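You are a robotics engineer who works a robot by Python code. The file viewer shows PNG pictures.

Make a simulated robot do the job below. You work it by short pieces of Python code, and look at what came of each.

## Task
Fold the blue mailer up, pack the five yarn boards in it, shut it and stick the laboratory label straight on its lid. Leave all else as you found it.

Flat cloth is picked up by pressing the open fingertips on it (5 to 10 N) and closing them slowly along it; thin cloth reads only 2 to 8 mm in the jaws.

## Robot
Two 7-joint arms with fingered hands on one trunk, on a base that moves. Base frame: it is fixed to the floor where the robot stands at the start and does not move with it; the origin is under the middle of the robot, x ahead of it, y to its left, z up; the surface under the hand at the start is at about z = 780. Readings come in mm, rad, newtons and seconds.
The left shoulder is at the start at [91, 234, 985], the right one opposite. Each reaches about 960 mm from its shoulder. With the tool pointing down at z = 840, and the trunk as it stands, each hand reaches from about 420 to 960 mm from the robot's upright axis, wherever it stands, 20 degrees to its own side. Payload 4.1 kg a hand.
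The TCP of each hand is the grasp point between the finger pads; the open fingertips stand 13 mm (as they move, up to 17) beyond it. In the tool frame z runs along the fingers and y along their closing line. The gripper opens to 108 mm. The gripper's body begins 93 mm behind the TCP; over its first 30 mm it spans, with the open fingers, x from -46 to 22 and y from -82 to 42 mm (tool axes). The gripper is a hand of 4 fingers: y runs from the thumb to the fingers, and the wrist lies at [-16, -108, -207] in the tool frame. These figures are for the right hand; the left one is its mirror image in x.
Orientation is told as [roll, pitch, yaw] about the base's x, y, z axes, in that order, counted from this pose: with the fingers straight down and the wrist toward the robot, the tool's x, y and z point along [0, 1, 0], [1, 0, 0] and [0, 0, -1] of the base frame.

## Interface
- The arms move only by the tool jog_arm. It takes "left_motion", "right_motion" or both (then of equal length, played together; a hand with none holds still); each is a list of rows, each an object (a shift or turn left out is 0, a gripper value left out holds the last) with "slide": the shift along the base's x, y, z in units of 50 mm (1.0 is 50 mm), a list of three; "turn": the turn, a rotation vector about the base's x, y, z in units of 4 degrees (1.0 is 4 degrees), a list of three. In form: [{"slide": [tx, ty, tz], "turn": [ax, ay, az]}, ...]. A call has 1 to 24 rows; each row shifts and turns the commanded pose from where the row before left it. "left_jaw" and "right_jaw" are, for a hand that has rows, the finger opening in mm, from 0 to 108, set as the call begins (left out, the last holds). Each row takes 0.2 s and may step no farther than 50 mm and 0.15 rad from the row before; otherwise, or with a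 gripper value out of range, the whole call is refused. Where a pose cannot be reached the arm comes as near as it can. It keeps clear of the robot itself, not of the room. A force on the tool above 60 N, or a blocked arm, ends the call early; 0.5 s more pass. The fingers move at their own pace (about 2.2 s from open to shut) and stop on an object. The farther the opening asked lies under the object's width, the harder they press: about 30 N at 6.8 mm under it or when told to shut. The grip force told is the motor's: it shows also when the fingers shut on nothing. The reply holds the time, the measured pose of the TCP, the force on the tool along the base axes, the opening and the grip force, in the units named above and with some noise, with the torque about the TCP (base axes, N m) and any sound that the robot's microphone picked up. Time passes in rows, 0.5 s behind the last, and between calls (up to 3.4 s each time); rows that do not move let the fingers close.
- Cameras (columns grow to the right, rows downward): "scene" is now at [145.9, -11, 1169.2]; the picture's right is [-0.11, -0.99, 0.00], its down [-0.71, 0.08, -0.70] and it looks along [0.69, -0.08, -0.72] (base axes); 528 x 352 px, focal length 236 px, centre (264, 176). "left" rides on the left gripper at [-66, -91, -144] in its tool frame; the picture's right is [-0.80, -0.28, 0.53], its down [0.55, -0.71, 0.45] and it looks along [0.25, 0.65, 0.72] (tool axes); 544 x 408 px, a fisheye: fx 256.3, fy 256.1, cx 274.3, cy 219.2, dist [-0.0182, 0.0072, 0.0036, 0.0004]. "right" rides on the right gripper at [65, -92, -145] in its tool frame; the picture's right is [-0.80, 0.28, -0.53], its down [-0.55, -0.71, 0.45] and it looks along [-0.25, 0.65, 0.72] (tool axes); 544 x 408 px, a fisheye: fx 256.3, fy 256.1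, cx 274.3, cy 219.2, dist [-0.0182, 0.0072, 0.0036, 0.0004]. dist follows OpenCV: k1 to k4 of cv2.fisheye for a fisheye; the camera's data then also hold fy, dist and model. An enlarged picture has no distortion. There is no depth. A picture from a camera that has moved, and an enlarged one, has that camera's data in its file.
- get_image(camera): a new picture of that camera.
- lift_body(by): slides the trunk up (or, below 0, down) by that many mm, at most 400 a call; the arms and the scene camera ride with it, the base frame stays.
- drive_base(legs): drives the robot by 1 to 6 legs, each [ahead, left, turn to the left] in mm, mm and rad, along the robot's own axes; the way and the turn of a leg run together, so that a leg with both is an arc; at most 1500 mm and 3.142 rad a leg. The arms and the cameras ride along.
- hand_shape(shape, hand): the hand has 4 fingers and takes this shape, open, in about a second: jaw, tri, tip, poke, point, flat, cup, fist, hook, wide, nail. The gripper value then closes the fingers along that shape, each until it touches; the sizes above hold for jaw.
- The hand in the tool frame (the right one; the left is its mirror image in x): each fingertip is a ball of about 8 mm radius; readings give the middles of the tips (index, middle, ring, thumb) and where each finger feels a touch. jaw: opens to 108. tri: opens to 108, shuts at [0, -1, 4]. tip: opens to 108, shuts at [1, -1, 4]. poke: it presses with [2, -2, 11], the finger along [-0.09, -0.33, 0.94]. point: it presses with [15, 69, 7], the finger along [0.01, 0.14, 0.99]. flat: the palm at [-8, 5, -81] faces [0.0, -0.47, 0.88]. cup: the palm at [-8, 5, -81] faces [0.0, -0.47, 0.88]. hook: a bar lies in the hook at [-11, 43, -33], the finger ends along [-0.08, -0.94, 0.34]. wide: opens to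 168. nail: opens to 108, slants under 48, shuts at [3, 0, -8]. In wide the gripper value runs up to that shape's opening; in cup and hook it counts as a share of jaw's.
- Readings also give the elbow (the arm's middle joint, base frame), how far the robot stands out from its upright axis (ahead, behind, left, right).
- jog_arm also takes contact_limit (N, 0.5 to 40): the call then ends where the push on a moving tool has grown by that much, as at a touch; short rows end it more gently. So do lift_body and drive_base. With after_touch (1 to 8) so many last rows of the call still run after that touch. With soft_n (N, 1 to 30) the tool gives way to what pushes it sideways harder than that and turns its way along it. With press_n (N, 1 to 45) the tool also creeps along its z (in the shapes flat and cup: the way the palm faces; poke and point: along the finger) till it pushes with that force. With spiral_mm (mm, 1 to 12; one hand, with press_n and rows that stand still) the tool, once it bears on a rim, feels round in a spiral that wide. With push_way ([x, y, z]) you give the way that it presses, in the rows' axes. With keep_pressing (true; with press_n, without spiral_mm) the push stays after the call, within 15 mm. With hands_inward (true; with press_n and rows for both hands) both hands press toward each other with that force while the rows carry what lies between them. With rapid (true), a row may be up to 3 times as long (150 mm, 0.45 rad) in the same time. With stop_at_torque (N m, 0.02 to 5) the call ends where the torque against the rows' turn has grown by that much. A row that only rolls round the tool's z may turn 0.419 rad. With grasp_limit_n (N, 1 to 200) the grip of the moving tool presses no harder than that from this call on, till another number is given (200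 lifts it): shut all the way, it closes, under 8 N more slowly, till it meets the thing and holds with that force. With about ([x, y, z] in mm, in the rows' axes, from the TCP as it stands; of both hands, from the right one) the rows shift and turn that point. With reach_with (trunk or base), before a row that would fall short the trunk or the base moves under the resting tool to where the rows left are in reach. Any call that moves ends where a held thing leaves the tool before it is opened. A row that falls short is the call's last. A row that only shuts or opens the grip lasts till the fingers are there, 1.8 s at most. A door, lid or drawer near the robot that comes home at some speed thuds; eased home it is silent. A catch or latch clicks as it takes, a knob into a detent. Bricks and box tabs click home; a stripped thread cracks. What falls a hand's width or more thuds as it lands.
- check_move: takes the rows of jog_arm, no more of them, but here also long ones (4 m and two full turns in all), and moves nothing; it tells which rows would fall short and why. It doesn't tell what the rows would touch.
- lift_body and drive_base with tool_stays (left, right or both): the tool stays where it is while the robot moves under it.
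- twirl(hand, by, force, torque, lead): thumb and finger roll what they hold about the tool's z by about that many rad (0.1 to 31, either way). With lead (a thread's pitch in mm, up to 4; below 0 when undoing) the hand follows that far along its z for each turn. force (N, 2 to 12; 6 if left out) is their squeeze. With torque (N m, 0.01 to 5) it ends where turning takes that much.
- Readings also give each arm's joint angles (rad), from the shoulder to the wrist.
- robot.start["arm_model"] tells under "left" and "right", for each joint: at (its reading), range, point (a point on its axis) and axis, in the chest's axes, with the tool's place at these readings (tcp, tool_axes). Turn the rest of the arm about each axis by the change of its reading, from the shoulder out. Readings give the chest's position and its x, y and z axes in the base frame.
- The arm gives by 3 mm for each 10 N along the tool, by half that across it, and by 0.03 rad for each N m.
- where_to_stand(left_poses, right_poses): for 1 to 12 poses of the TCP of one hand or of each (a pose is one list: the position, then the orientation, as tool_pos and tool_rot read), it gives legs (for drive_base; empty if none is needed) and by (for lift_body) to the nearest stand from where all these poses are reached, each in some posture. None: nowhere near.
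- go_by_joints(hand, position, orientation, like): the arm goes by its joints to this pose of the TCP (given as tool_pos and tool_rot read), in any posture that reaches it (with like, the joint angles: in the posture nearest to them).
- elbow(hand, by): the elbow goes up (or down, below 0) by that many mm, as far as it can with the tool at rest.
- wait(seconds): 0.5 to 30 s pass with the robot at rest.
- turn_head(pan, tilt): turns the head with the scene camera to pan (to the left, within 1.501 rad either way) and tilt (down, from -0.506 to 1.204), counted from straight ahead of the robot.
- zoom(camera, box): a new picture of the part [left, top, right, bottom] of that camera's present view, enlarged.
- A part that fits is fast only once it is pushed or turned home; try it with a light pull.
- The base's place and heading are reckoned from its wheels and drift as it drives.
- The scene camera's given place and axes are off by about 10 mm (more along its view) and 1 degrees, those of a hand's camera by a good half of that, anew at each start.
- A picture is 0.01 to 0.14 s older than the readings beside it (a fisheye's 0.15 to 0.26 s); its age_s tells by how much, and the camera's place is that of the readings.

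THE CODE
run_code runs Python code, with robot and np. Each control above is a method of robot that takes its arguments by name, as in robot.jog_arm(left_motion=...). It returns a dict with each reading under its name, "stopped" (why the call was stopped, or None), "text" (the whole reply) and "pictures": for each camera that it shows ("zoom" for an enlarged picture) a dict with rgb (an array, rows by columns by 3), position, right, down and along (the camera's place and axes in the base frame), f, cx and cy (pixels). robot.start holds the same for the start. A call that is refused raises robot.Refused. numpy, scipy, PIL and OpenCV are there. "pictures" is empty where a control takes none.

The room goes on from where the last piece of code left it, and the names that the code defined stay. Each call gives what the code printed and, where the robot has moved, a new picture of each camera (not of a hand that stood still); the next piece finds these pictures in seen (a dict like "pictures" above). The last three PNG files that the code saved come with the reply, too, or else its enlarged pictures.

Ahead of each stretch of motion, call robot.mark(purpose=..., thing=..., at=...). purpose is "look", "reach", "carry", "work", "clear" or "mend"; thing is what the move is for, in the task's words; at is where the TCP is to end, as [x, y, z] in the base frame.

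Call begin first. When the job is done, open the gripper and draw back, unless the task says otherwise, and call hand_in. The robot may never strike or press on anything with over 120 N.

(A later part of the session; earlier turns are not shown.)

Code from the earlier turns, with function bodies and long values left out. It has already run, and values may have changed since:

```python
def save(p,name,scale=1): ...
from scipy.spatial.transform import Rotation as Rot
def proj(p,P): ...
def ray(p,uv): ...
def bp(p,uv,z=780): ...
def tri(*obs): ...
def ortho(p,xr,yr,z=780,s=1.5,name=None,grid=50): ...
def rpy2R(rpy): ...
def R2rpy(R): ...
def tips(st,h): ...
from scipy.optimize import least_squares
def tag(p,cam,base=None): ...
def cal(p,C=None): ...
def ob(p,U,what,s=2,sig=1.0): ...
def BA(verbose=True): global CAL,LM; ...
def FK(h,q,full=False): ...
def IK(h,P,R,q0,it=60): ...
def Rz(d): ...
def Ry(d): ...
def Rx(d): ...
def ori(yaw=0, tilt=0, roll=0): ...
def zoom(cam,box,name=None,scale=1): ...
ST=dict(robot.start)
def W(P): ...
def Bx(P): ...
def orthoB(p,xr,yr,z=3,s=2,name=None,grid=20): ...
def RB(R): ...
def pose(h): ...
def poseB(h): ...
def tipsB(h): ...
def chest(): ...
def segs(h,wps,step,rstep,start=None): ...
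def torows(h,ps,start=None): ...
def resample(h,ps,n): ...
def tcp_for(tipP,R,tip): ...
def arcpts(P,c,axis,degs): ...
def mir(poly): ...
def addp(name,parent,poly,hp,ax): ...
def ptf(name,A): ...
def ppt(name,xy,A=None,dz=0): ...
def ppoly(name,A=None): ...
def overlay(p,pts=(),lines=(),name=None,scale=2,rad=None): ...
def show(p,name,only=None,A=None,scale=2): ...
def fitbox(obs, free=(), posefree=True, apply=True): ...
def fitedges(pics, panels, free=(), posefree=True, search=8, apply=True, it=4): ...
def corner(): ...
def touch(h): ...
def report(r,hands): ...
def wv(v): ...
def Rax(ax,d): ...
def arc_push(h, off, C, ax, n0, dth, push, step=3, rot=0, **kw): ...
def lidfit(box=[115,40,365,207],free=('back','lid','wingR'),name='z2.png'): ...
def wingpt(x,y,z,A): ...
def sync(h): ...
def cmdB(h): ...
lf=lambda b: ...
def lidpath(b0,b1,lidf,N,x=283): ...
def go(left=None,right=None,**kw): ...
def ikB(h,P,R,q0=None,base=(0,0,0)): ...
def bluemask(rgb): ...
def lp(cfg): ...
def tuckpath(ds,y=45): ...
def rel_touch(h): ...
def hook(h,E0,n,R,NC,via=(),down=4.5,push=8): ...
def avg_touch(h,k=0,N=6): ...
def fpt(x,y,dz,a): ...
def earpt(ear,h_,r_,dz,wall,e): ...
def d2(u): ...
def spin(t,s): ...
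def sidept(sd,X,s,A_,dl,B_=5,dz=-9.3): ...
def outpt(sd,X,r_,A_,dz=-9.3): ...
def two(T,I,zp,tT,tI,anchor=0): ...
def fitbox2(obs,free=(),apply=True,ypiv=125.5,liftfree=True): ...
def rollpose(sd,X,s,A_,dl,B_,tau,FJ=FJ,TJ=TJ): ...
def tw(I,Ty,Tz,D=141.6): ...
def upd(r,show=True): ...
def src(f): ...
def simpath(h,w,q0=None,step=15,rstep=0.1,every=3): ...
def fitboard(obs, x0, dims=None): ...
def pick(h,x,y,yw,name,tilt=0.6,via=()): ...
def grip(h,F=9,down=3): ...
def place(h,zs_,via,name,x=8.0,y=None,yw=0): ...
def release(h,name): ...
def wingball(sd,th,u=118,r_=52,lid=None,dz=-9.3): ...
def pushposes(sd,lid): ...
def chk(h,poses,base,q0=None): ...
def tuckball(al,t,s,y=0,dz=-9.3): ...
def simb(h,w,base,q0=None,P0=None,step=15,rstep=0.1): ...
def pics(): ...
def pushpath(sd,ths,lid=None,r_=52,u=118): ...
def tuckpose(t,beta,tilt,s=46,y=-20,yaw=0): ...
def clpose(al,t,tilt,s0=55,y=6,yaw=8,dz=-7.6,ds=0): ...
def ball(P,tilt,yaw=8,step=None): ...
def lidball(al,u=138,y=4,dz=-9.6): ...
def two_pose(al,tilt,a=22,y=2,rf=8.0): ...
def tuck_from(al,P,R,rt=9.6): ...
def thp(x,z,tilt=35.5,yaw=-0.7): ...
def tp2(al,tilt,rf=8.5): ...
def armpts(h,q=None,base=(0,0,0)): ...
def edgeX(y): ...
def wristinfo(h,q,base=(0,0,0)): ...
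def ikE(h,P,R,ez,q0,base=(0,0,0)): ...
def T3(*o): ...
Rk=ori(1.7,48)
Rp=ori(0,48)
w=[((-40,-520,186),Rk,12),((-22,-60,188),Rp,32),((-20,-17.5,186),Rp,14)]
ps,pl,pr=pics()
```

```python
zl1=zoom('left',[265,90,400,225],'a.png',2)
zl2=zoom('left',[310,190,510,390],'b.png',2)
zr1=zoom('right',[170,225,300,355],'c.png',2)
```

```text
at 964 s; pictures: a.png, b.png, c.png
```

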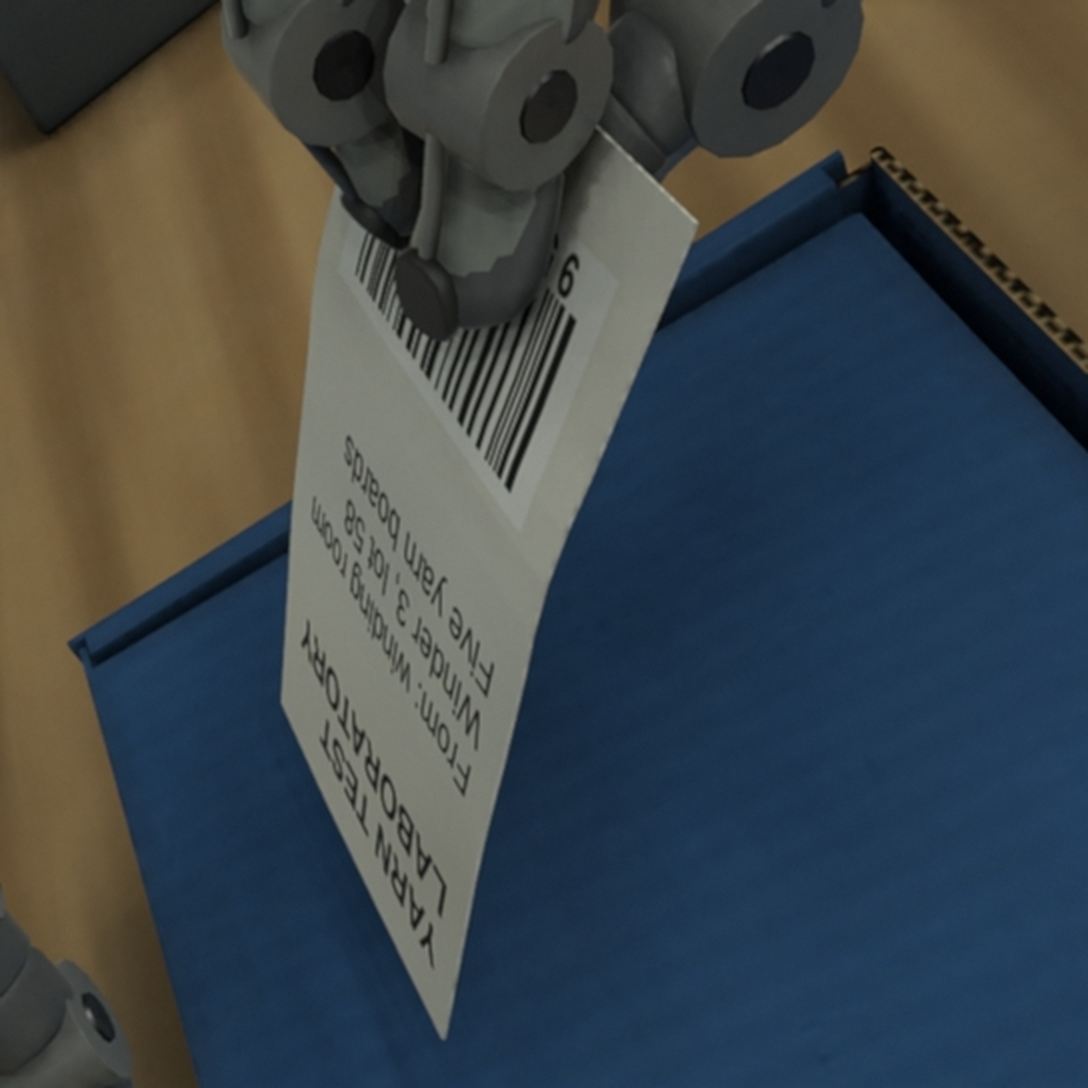

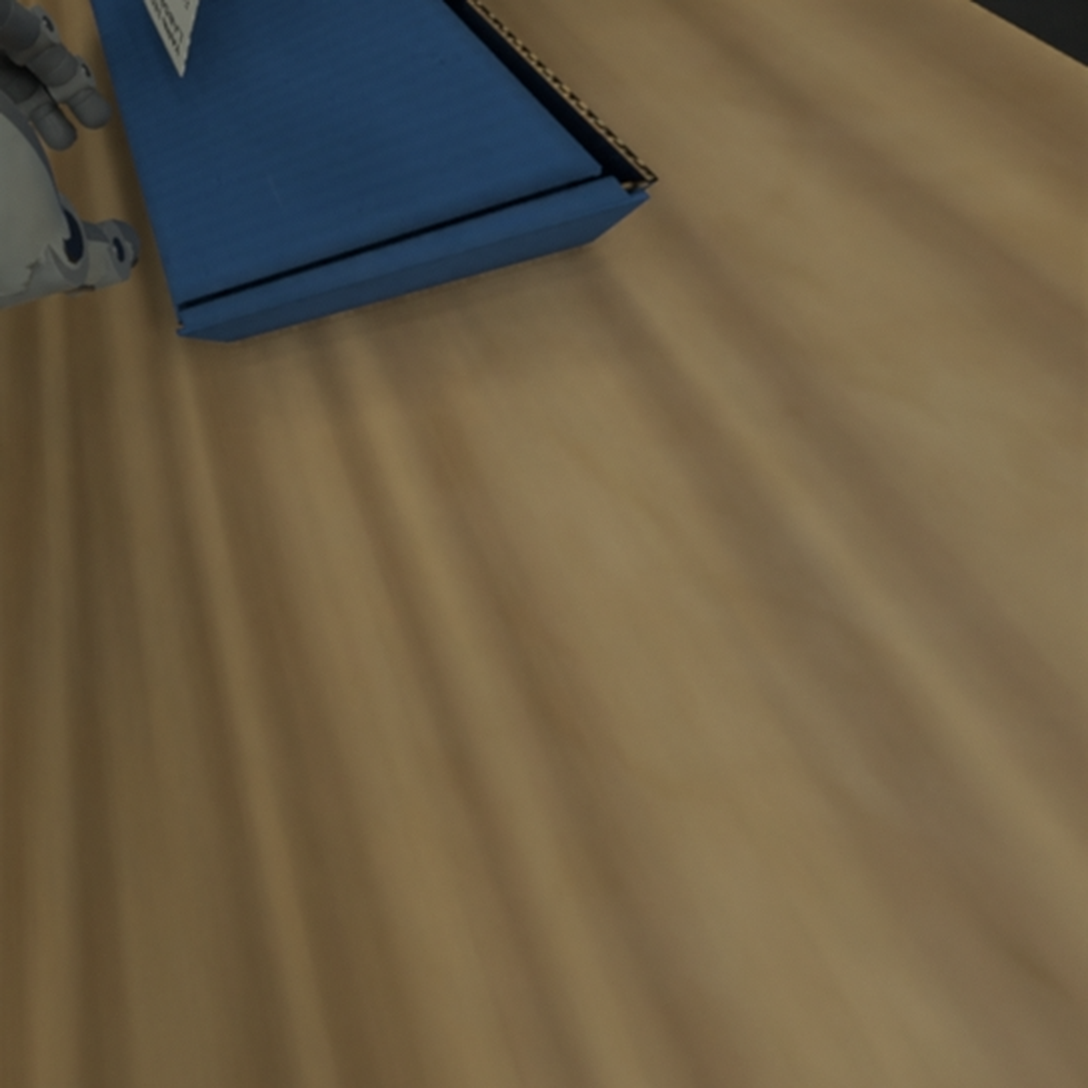

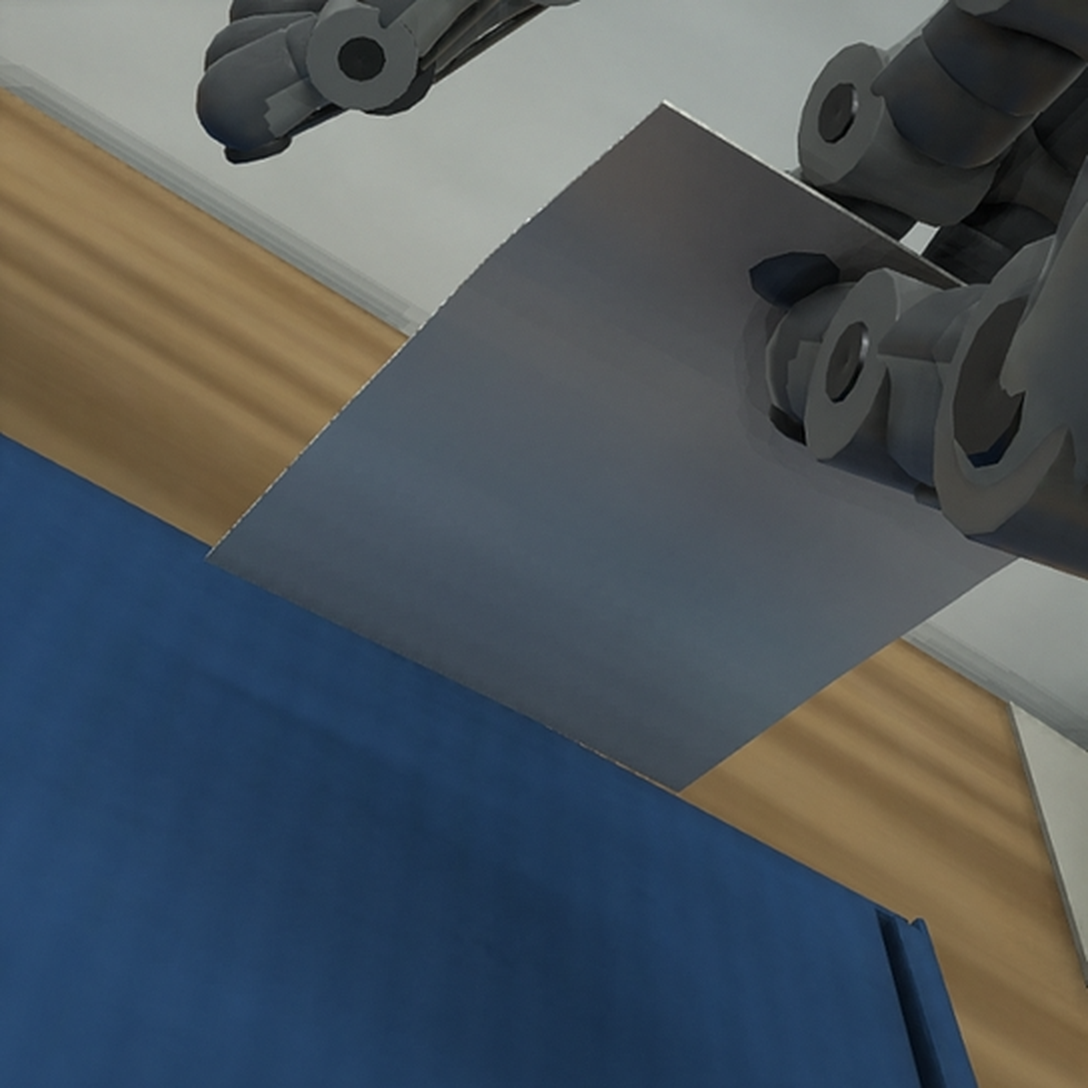

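```python
zr2=zoom('right',[0,220,130,350],'d.png',2)
```

```text
at 964 s; pictures: d.png
```

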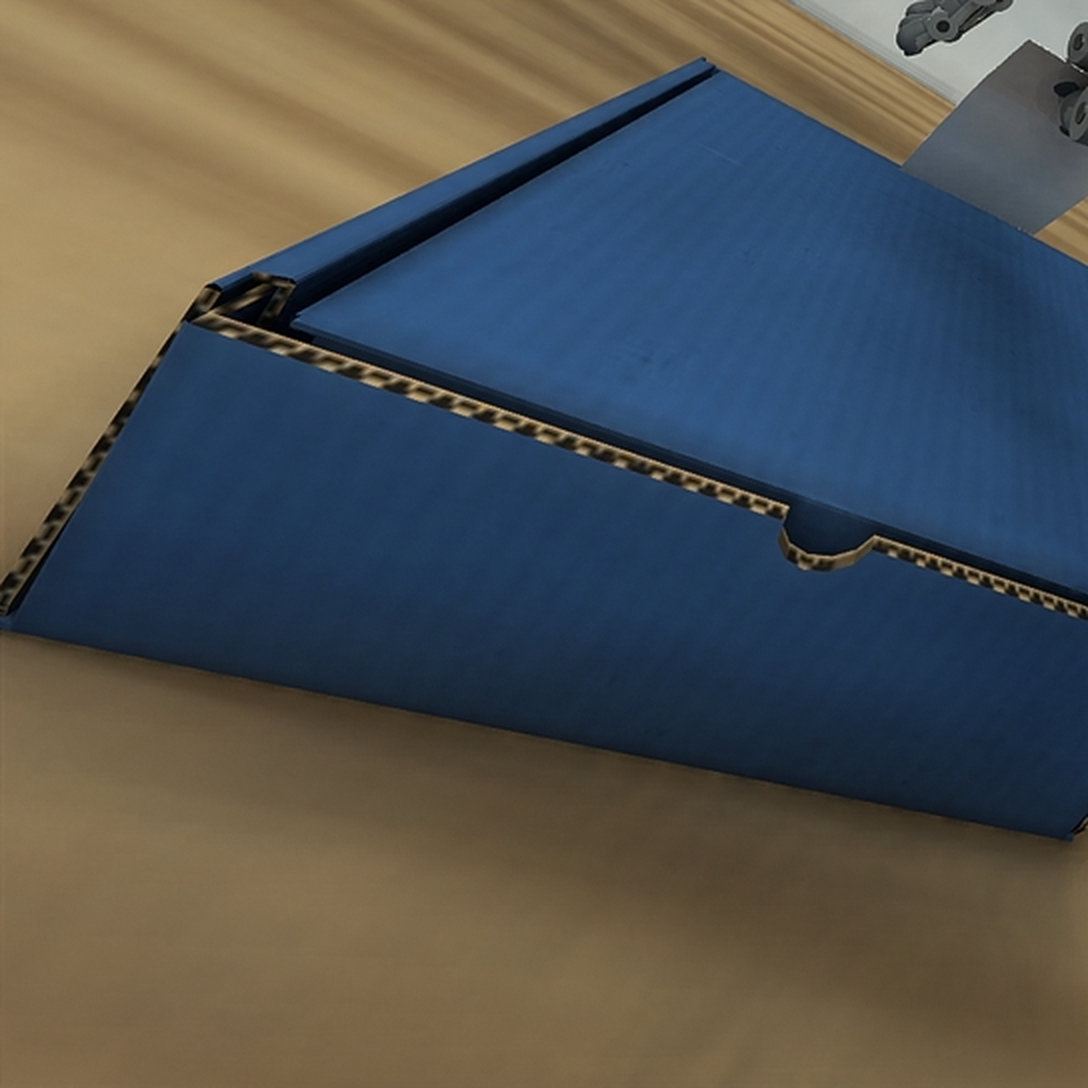

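```python
def adj(p,c,C0):
    q=dict(p); Rw=Rot.from_rotvec(np.radians(c[3:])).as_matrix(); q['position']=p['position']+c[:3]
    for k in ('right','down','along'): q[k]=Rw@p[k]
    return q
def labpt(x,s,y):
    # x: near-edge centre (3), yaw, pitch, roll, hinge1, hinge2 ; s along from the near edge
    R=Rz(x[3])@Rx(x[5])@Ry(x[4]); p=np.array(x[:3],float); L=38.0
    for k in range(3):
        d=min(max(s-k*L,0),L); p=p+R@[d,0,0]
        if s<=(k+1)*L or k==2: return p+R@[0,y,0]
        R=R@Ry(x[6+k])
def bundle(boxobs,labobs,edgeobs,x0):
    cp={id(o[0]):cal(o[0]) for o in boxobs+labobs+edgeobs}
    def f(v):
        x=v[:8]; cs={'left':v[8:14],'right':v[14:20]}; zf,xf,wy=v[20:23]; r=[]
        P_={'bl':(81,wy,80.4),'br':(81,-wy,80.4),'fl':(-80.5,wy,zf),'fr':(-80.5,-wy,zf),'wl':(xf,122.3,79),'wr':(xf,-122.3,79),'gl':(-83,122.3,1.5),'gr':(-83,-122.3,1.5),'nl':(xf,11,79),'nr':(xf,-11,79)}
        def e(p,P,U):
            q=adj(cp[id(p)],cs[p['cam']],None); d=np.linalg.norm(W(P)-q['position']); return (proj(q,W(P))-np.array(U)/2)*d/q['f']
        for p,U,k in boxobs: r+=list(e(p,P_[k],U))
        for p,U,sy in labobs: r+=list(2*e(p,labpt(x,*sy),U))
        for p,U,a,b in edgeobs:
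            ea,eb=e(p,labpt(x,*a),U),e(p,labpt(x,*b),U); t=(eb-ea)/np.linalg.norm(eb-ea); r.append(2*(ea[0]*t[1]-ea[1]*t[0]))
        return np.r_[r,v[8:11]/8,v[11:14]/2,v[14:17]/8,v[17:20]/2,(zf-77)/3,(xf+88)/3,(wy-115),(x[6:]-x0[6:])/30]
    s=least_squares(f,np.r_[x0,np.zeros(12),77,-88,115]); v=s.x
    print('label',np.round(v[:8],1).tolist(),'camL',np.round(v[8:14],1).tolist(),'camR',np.round(v[14:20],1).tolist(),np.round(v[20:],1),'rms',np.sqrt(np.mean(s.fun**2)).round(2))
    print(np.round(s.fun[:2*len(boxobs)+2*len(labobs)+len(edgeobs)],1).tolist())
    for nm,sy in (('NL',(0,38)),('NR',(0,-38)),('FL',(114,38)),('FR',(114,-38))): print(nm,labpt(v[:8],*sy).round(1))
    return v
boxobs=[(zl1,(95,668),'br'),(zl1,(860,212),'fr'),(zl1,(880,148),'wr'),(zl2,(181,306),'bl'),(zl2,(602,171),'fl'),(zl2,(657,179),'wl'),
(zr1,(876,908),'br'),(zr2,(721,70),'bl'),(zr2,(297,320),'fl'),(zr2,(186,320),'wl'),(zr2,(5,628),'gl'),(zr2,(1072,838),'gr'),(zr2,(779,518),'nl'),(zr2,(872,549),'nr')]
labobs=[(zl1,(697,224),(0,38)),(zl1,(444,1040),(114,38)),(zl1,(281,704),(114,-38)),(zr1,(664,101),(0,38)),(zr1,(205,557),(114,38)),(zr1,(679,793),(114,-38))]
edgeobs=[(zl1,(598,126),(0,38),(0,-38)),(zr1,(965,287),(0,38),(0,-38)),(zl1,(612,432),(0,38),(38,38)),(zr1,(560,190),(0,38),(38,38)),(zl1,(515,722),(38,38),(76,38)),(zr1,(412,335),(38,38),(76,38)),(zl1,(335,190),(0,-38),(38,-38)),(zl1,(296,480),(38,-38),(76,-38)),(zr1,(902,637),(38,-38),(76,-38))]
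v=bundle(boxobs,labobs,edgeobs,np.array([-30,-18,192,0,42,0,10,3.]))
print(poseB('right')[0])
```

```text
label [-27.0, -23.3, 192.4, 3.5, 46.4, 0.3, 11.8, 0.9] camL [1.6, -3.4, 1.2, 0.7, -0.1, 0.4] camR [-1.5, -3.8, 0.7, 0.2, -0.5, 0.6] [ 75.  -89.8 115. ] rms 1.08
[-2.5, 1.4, -0.6, 0.2, 1.2, -1.3, -2.7, -0.5, -0.2, -0.1, 1.0, -1.3, -0.3, -2.3, 1.2, 1.1, -2.0, -1.6, -0.2, -0.1, 1.7, 2.8, -3.5, 1.6, 1.6, -0.9, -0.3, -1.8, 0.7, 0.8, 0.5, -0.3, 0.3, 0.4, 0.8, -0.4, 0.7, 0.3, 0.0, -0.6, 0.4, 0.1, -0.3, 0.4, -0.5, 0.5, 0.6, 0.7, -0.9]
NL [-29.3  14.7 192.6]
NR [-24.7 -61.2 192.3]
FL [ 36.3  19.1 100.2]
FR [ 41.  -56.7  99.8]
[-20.6 -19.6 185.3]
at 964 s; pictures: none, as the robot has not moved
```

```python
Pm,Rm=poseB('right')
Pt=Pm+[17.4,4.7,-15]; Rt=Rz(-3.3)@Rm
r=go(right=[(Pt,Rt,8)],hold=3)
print(ST['right_joint angles'],Bx(ST['right_elbow']),wristinfo('right',ST['right_joint angles']))
zl1=zoom('left',[262,96,392,226],'a.png',2)
zr1=zoom('right',[165,225,300,360],'c.png',2)
zl2=zoom('left',[400,225,510,290],None); zl3=zoom('left',[300,310,360,360],None)
zr2=zoom('right',[0,220,130,350],'d.png',2)
```

```text
t=965.8 
  left F [0.1 0.2 0.1]
  right P [ -2.9 -15.8 171.4] rpy [ -0.2 -48.2  -2.6] F [0.14, -0.11, -0.09] w 0.0 g 10.3 lag [-0.2  0.9 -1.1] touch [[-1.8, -6.3, 166.9], [-2.8, -25.1, 167.6], None, [-2.4, -14.3, 167.3]]
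[0.763, 0.332, -0.935, 1.906, -0.513, -1.326, 1.173] [-369.2 -284.6   73. ] clear 55 at [-365. -285.   75.]; wrist [-233.  -20.  233.] low end [-239.   20.  136.]
at 966 s; pictures: scene, right, a.png, c.png, d.png
```

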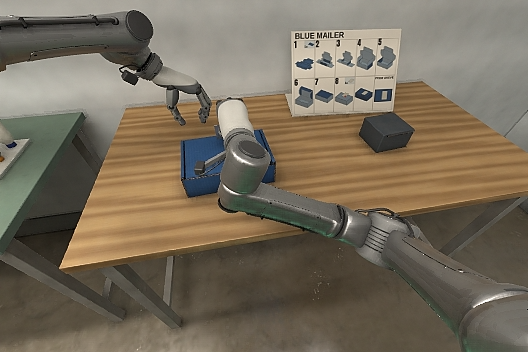

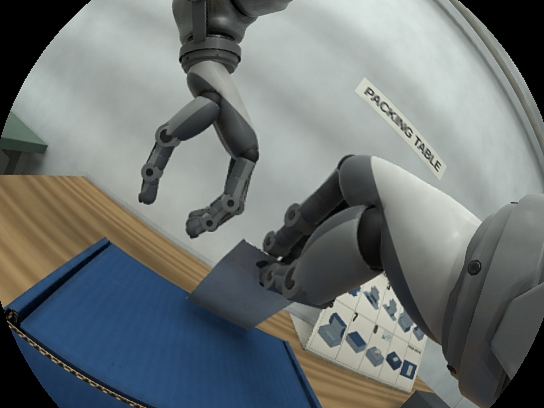

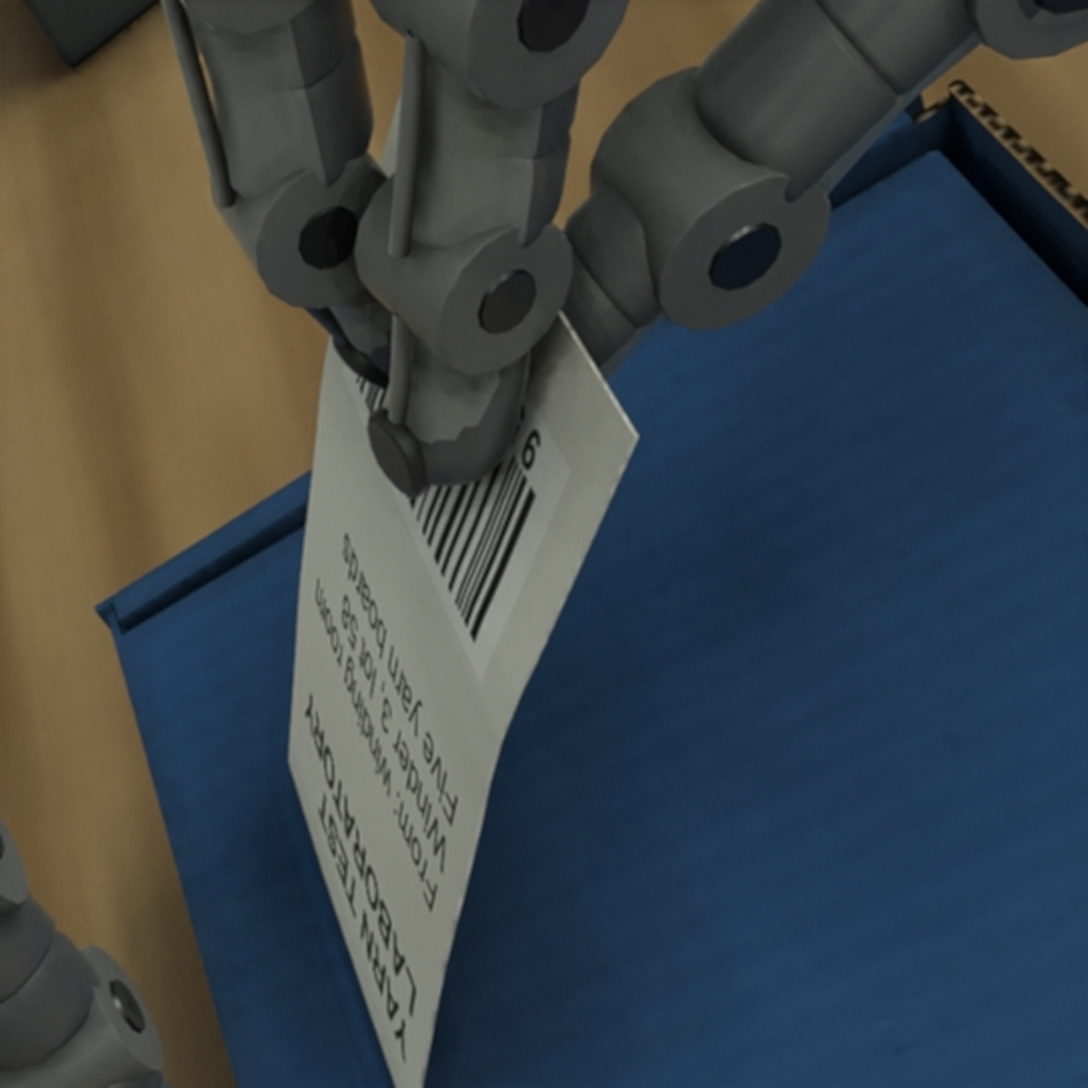

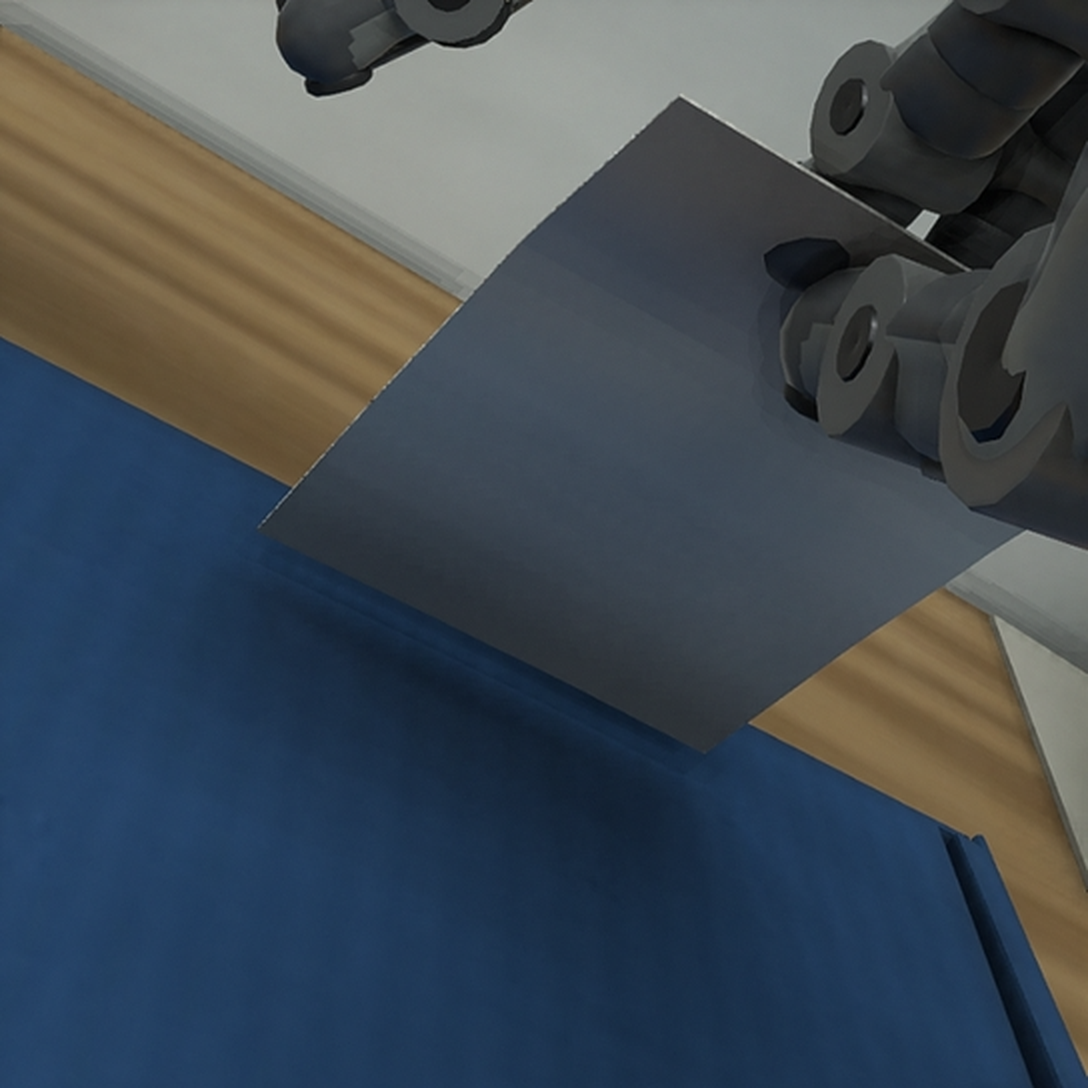

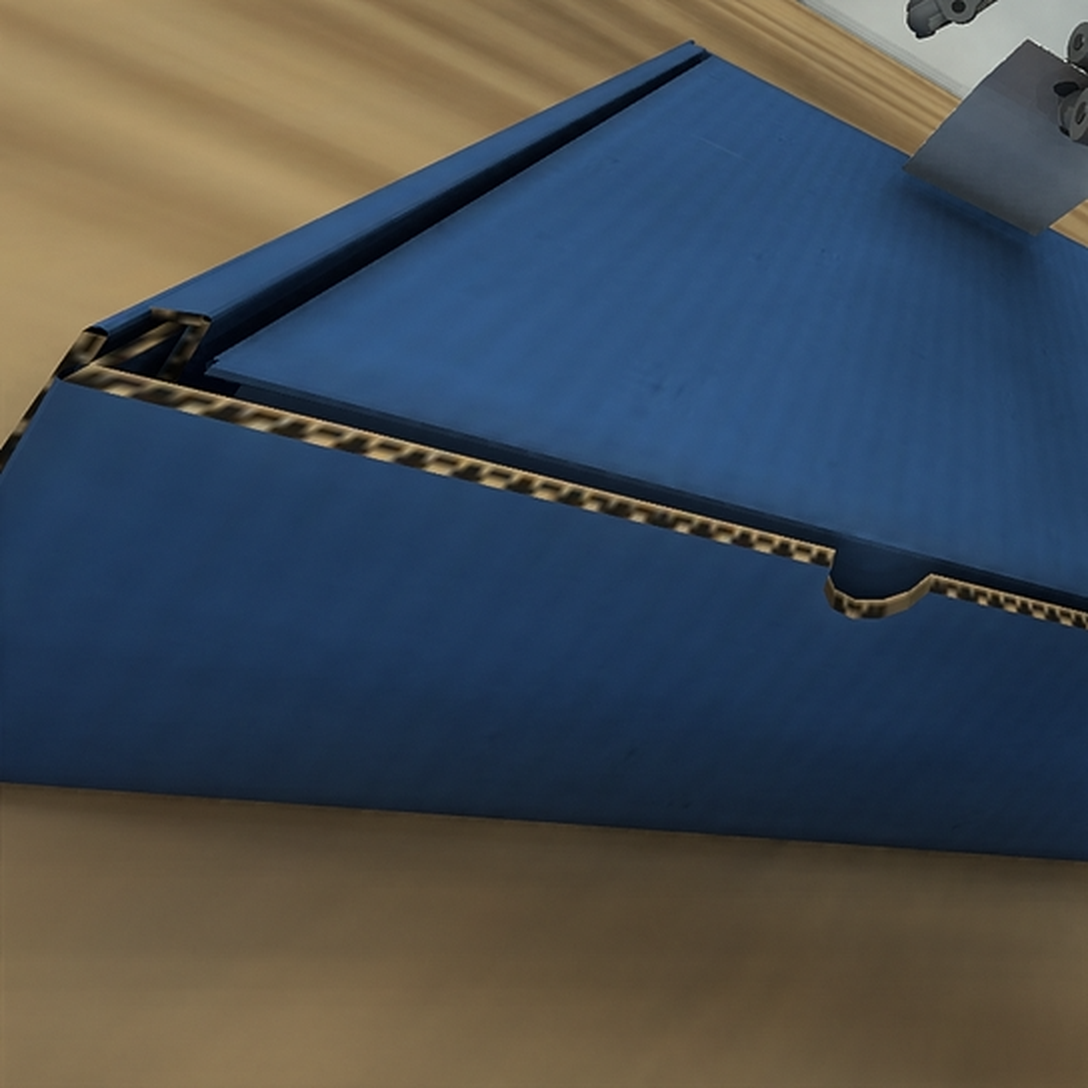

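```python
zl2=zoom('left',[310,190,510,390],None)
boxobs=[(zl1,(118,632),'br'),(zl1,(938,151),'fr'),(zl1,(959,82),'wr'),(zl2,(181,306),'bl'),(zl2,(602,171),'fl'),(zl2,(657,179),'wl'),
(zr1,(939,827),'br'),(zr2,(711,53),'bl'),(zr2,(212,366),'fl'),(zr2,(60,378),'wl'),(zr2,(826,565),'nl'),(zr2,(929,588),'nr')]
labobs=[(zl1,(639,436),(0,38)),(zl1,(412.8,1145),(114,38)),(zl1,(288,765),(114,-38)),(zr1,(681,95),(0,38)),(zr1,(257,528),(114,38)),(zr1,(705,754),(114,-38))]
edgeobs=[(zl1,(561,313),(0,38),(0,-38)),(zr1,(968,271),(0,38),(0,-38))]
v=bundle(boxobs,labobs,edgeobs,np.array([-10,-18,178,0,46,0,11.8,0.9]))
for nm,p,lab,lid in (('left',zl1,[(412.8,1145),(288,765)],[(241,1088),(118,632)]),('right',zr1,[(257,528),(705,754)],[(0,338),(939,827)])):
    q=cal(p); a,b=[Bx(bp(q,np.array(u)/2,780+86)) for u in lab]; c,d=[Bx(bp(q,np.array(u)/2,780+80.4)) for u in lid]
    print(nm,'label',a,b,'yaw %.2f'%np.degrees(np.arctan2(b[0]-a[0],a[1]-b[1])),'lid',c,d,'yaw %.2f'%np.degrees(np.arctan2(d[0]-c[0],c[1]-d[1])))
```

```text
label [-10.1, -18.5, 178.0, -0.6, 53.3, -0.1, 2.3, -0.8] camL [2.9, -4.4, 1.7, 0.9, 0.1, 0.4] camR [0.3, -2.5, 2.4, 0.0, -0.1, 0.6] [ 75.8 -89.  115.1] rms 0.84
[-1.1, 1.9, -0.4, -0.4, 0.8, -0.1, -2.0, -0.3, 1.0, -0.0, 0.1, -0.5, -0.8, -1.1, 1.9, 2.0, -1.7, -0.8, 0.8, 0.5, 0.9, 0.1, -0.8, 0.4, 0.4, 1.5, 0.0, -2.4, -0.1, 0.8, 0.9, -0.7, 0.3, 0.0, -1.0, -0.2, -0.3, -0.1]
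NL [ -9.6  19.5 178. ]
NR [-10.5 -56.5 178.1]
FL [56.4 18.6 85.1]
FR [ 55.5 -57.4  85.2]
left label [53.1 20.1 86. ] [ 51.5 -58.7  86. ] yaw -1.16 lid [77.7 -7.3 80.4] [  76.  -120.2   80.4] yaw -0.89
right label [47.8 19.5 86. ] [ 46.8 -55.1  86. ] yaw -0.74 lid [75.7 61.1 80.4] [  71.7 -113.    80.4] yaw -1.31
at 966 s; pictures: 1154_zoom.png
```

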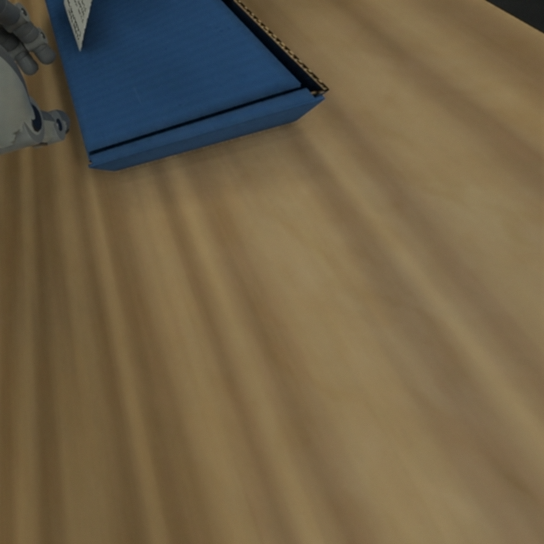

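```python
Pc,Rc=cmdB('right'); Pm=poseB('right')[0]
T0=Pm+[0,0.8,-5.5]
def rel(t1,t2,t3):
    a=np.radians([t1,t2,t3]); L=np.array([24,38,38]); return np.array([-(L*np.cos(a)).sum(),0,(L*np.sin(a)).sum()])
r0=np.array([-56.4,0,82.8])
def layp(t2,t3,t1=47):
    d=rel(t1,t2,t3)-r0; return T0+d+[0.5,-0.019*d[0],0]
path=[T0]+[layp(*a) for a in ((52,53),(47,47),(40,36),(32,24),(24,12),(16,0))]
print(np.round(path,1))
robot.mark(purpose='carry',thing='laboratory label',at=W(path[-1]).tolist())
r=go(right=[(p,Rc) for p in path],step=5,hold=2)
print(ST['right_joint angles'],Bx(ST['right_elbow']),wristinfo('right',ST['right_joint angles']))
zl1=zoom('left',[262,110,422,250],'a.png',2)
zr1=zoom('right',[165,190,325,330],'c.png',2)
```

```text
[[ -2.9 -15.  165.9]
 [ -8.7 -14.8 160.9]
 [-14.2 -14.7 156.2]
 [-22.3 -14.6 147.4]
 [-29.4 -14.5 136.2]
 [-34.3 -14.4 124. ]
 [-36.9 -14.3 111.1]]
t=970.1 
  left F [ 0.2  0.  -0. ]
  right P [-37.  -15.2 111.6] rpy [ -0.2 -48.2  -2.6] F [0.14, -0.29, 0.29] w 0.0 g 9.6 lag [ 0.1  0.9 -0.5] touch [[-35.5, -5.3, 106.9], [-36.6, -25.4, 108.4], None, [-36.4, -14.0, 107.1]]
[0.641, 0.351, -1.014, 1.918, -0.648, -1.293, 1.257] [-409.1 -292.    39.3] clear 45 at [-272.   12.   73.]; wrist [-266.  -21.  173.] low end [-272.   12.   73.]
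at 970 s; pictures: scene, right, a.png, c.png
```

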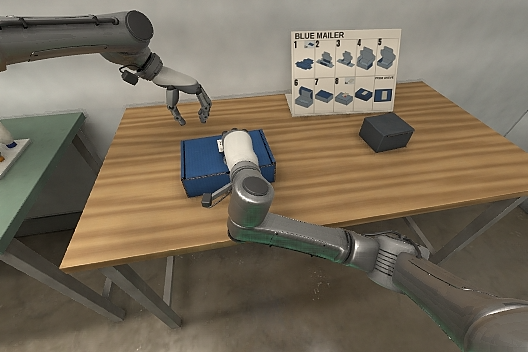

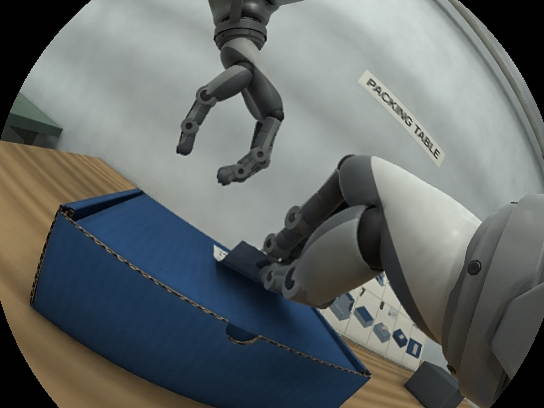

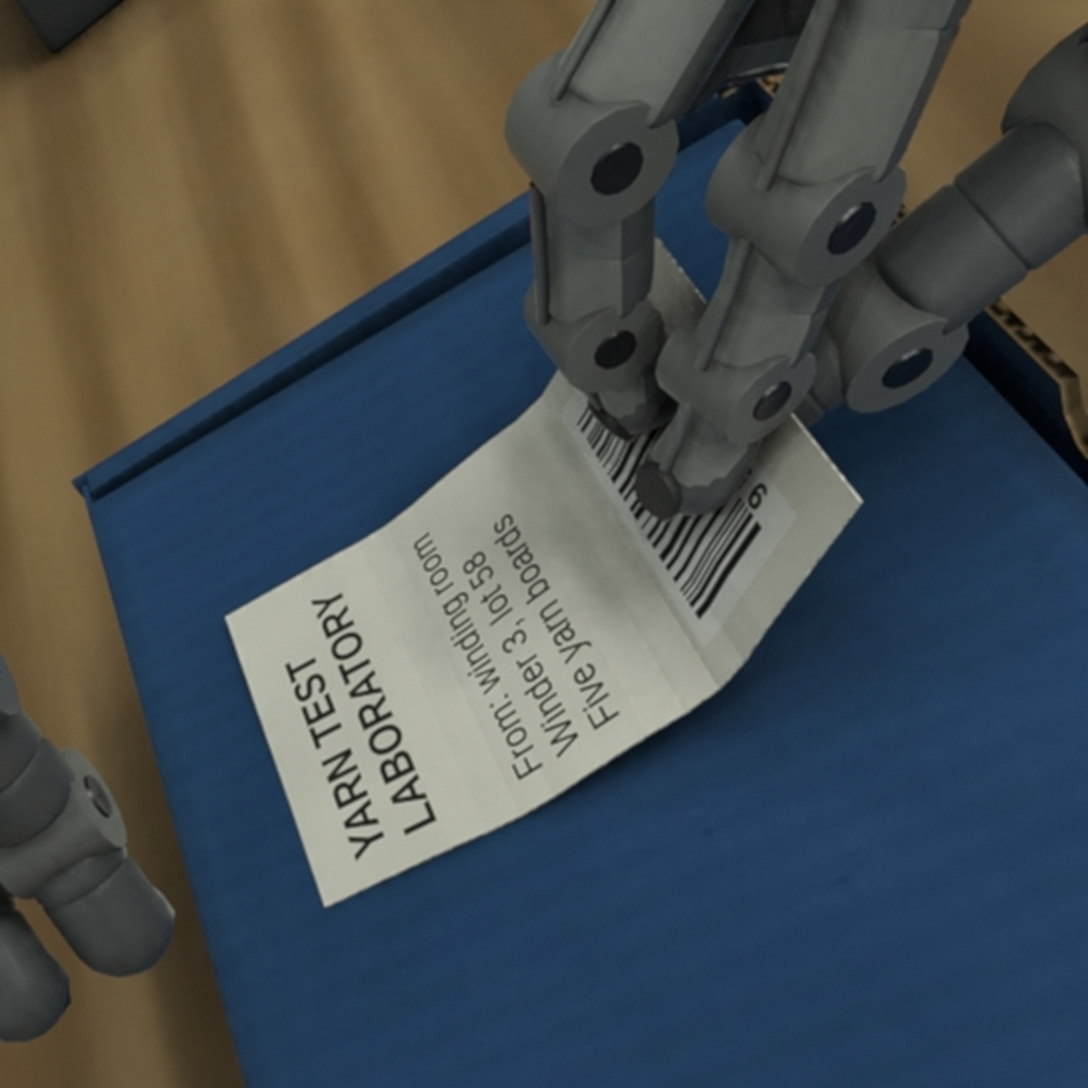

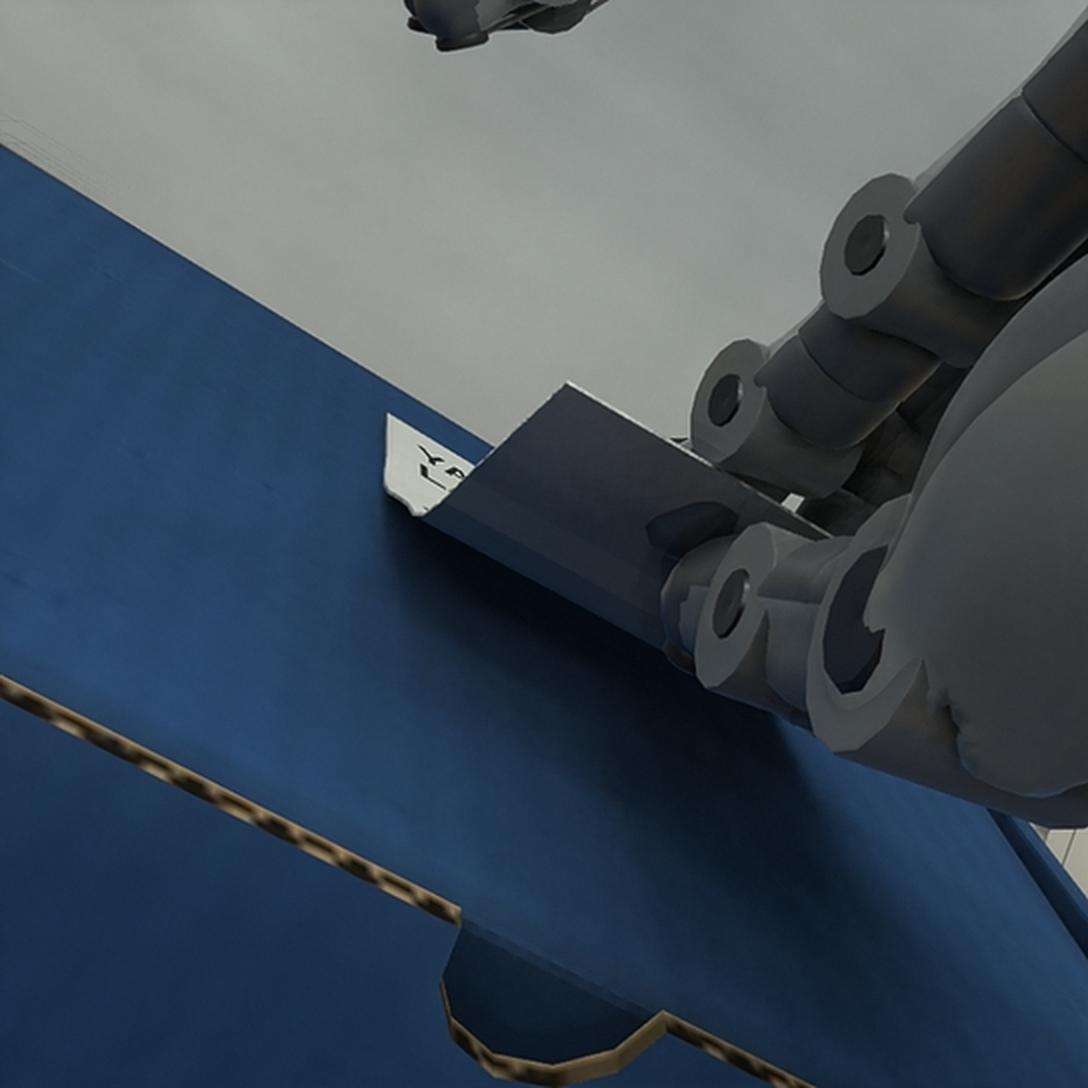

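```python
q=cal(zl1)
def onl(u,z=80): return Bx(bp(q,np.array(u)/2,780+z))
a,b=onl((326,907)),onl((225,617)); c,d=onl((247,1088),80.4),onl((90,503),80.4); e=onl((742,118),76); a2,b2=onl((470,843),79.5),onl((345,549),79.5)
print('label far edge',a,b,np.linalg.norm(a-b),'yaw %.2f'%np.degrees(np.arctan2(b[0]-a[0],a[1]-b[1])))
print('lid back edge',c,d,'yaw %.2f'%np.degrees(np.arctan2(d[0]-c[0],c[1]-d[1])),'right side',e,'yaw %.2f'%np.degrees(np.arctan2(d[1]-e[1],d[0]-e[0])))
print('label sides',a2,b2,np.degrees(np.arctan2(a[1]-a2[1],a[0]-a2[0])),np.degrees(np.arctan2(b[1]-b2[1],b[0]-b2[0])))
bl=Bx(bp(cal(zl2),np.array((181,306))/2,860.4)); print('lid back-left',bl,'mid',(bl+d)/2,'label mid',(a+b)/2)
print(ST['left_fingertips'],tipsB('left'))
```

```text
label far edge [54.2 16.4 80. ] [ 53.8 -61.8  80. ] 78.22063762519173 yaw -0.32
lid back edge [78.8 43.4 80.4] [  76.2 -119.5   80.4] yaw -0.92 right side [ -86.  -115.5   76. ] yaw -1.38
label sides [25.8 17.5 79.5] [ 24.5 -61.6  79.5] -2.133817473617944 -0.2994993898349595
lid back-left [ 76.1 115.7  80.4] mid [76.1 -1.9 80.4] label mid [ 54.  -22.7  80. ]
[[-8.3, 27.3, 5.4], [10.1, 27.7, 3.3], [27.5, 27.6, 0.5], [1.9, -28.3, 3.2]] [[ 66.2  47.4 145.2]
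 [ 84.5  49.3 147.2]
 [101.8  51.6 149.9]
 [ 69.4 103.9 147.5]]
at 970 s; pictures: none, as the robot has not moved
```

```python
sync('left'); Rl=ori(-84,0,0)
robot.mark(purpose='work',thing='laboratory label',at=W([35,-22,92]).tolist())
w=[((52,30,135),Rl,30),((36,-21,108),Rl,25),((36,-22,100),Rl,8)]
go(left=w,check=True)
r=go(left=w,quiet=True)
r=go(left=[((36,-22,84),Rl,1.5)],contact_limit=7)
print(tipsB('left'))
ps,pl,pr=pics(); save(pl,'l.png',2); save(pr,'r.png',2)
```

```text
7 rows: every row is in reach
left fingertips at the last pose, as now bent (base frame): [[633.0, 150.0, 875.0], [651.0, 145.0, 876.0], [667.0, 142.0, 880.0], [653.0, 202.0, 877.0]]
t=974.4 stopped in row 9 (left hand): the force on the tool changed by as much as was asked; the commanded pose now lies on the row's line, as far along as the tool got
  left P [ 37.1 -23.3  92.6] rpy [  0.3  -0.2 -83.8] F [-0.66, 0.12, 1.2] w 40.0 g 0.1 lag [0. 0. 0.] touch [None, [54.0, -48.2, 79.8], None, None]
  right F [ 1.  -0.4 -0.9]
[[ 31.2 -52.6  88.3]
 [ 49.9 -48.9  89. ]
 [ 67.4 -47.8  92.4]
 [ 36.1   6.1  89.4]]
at 974 s; pictures: scene, left, l.png, r.png
```

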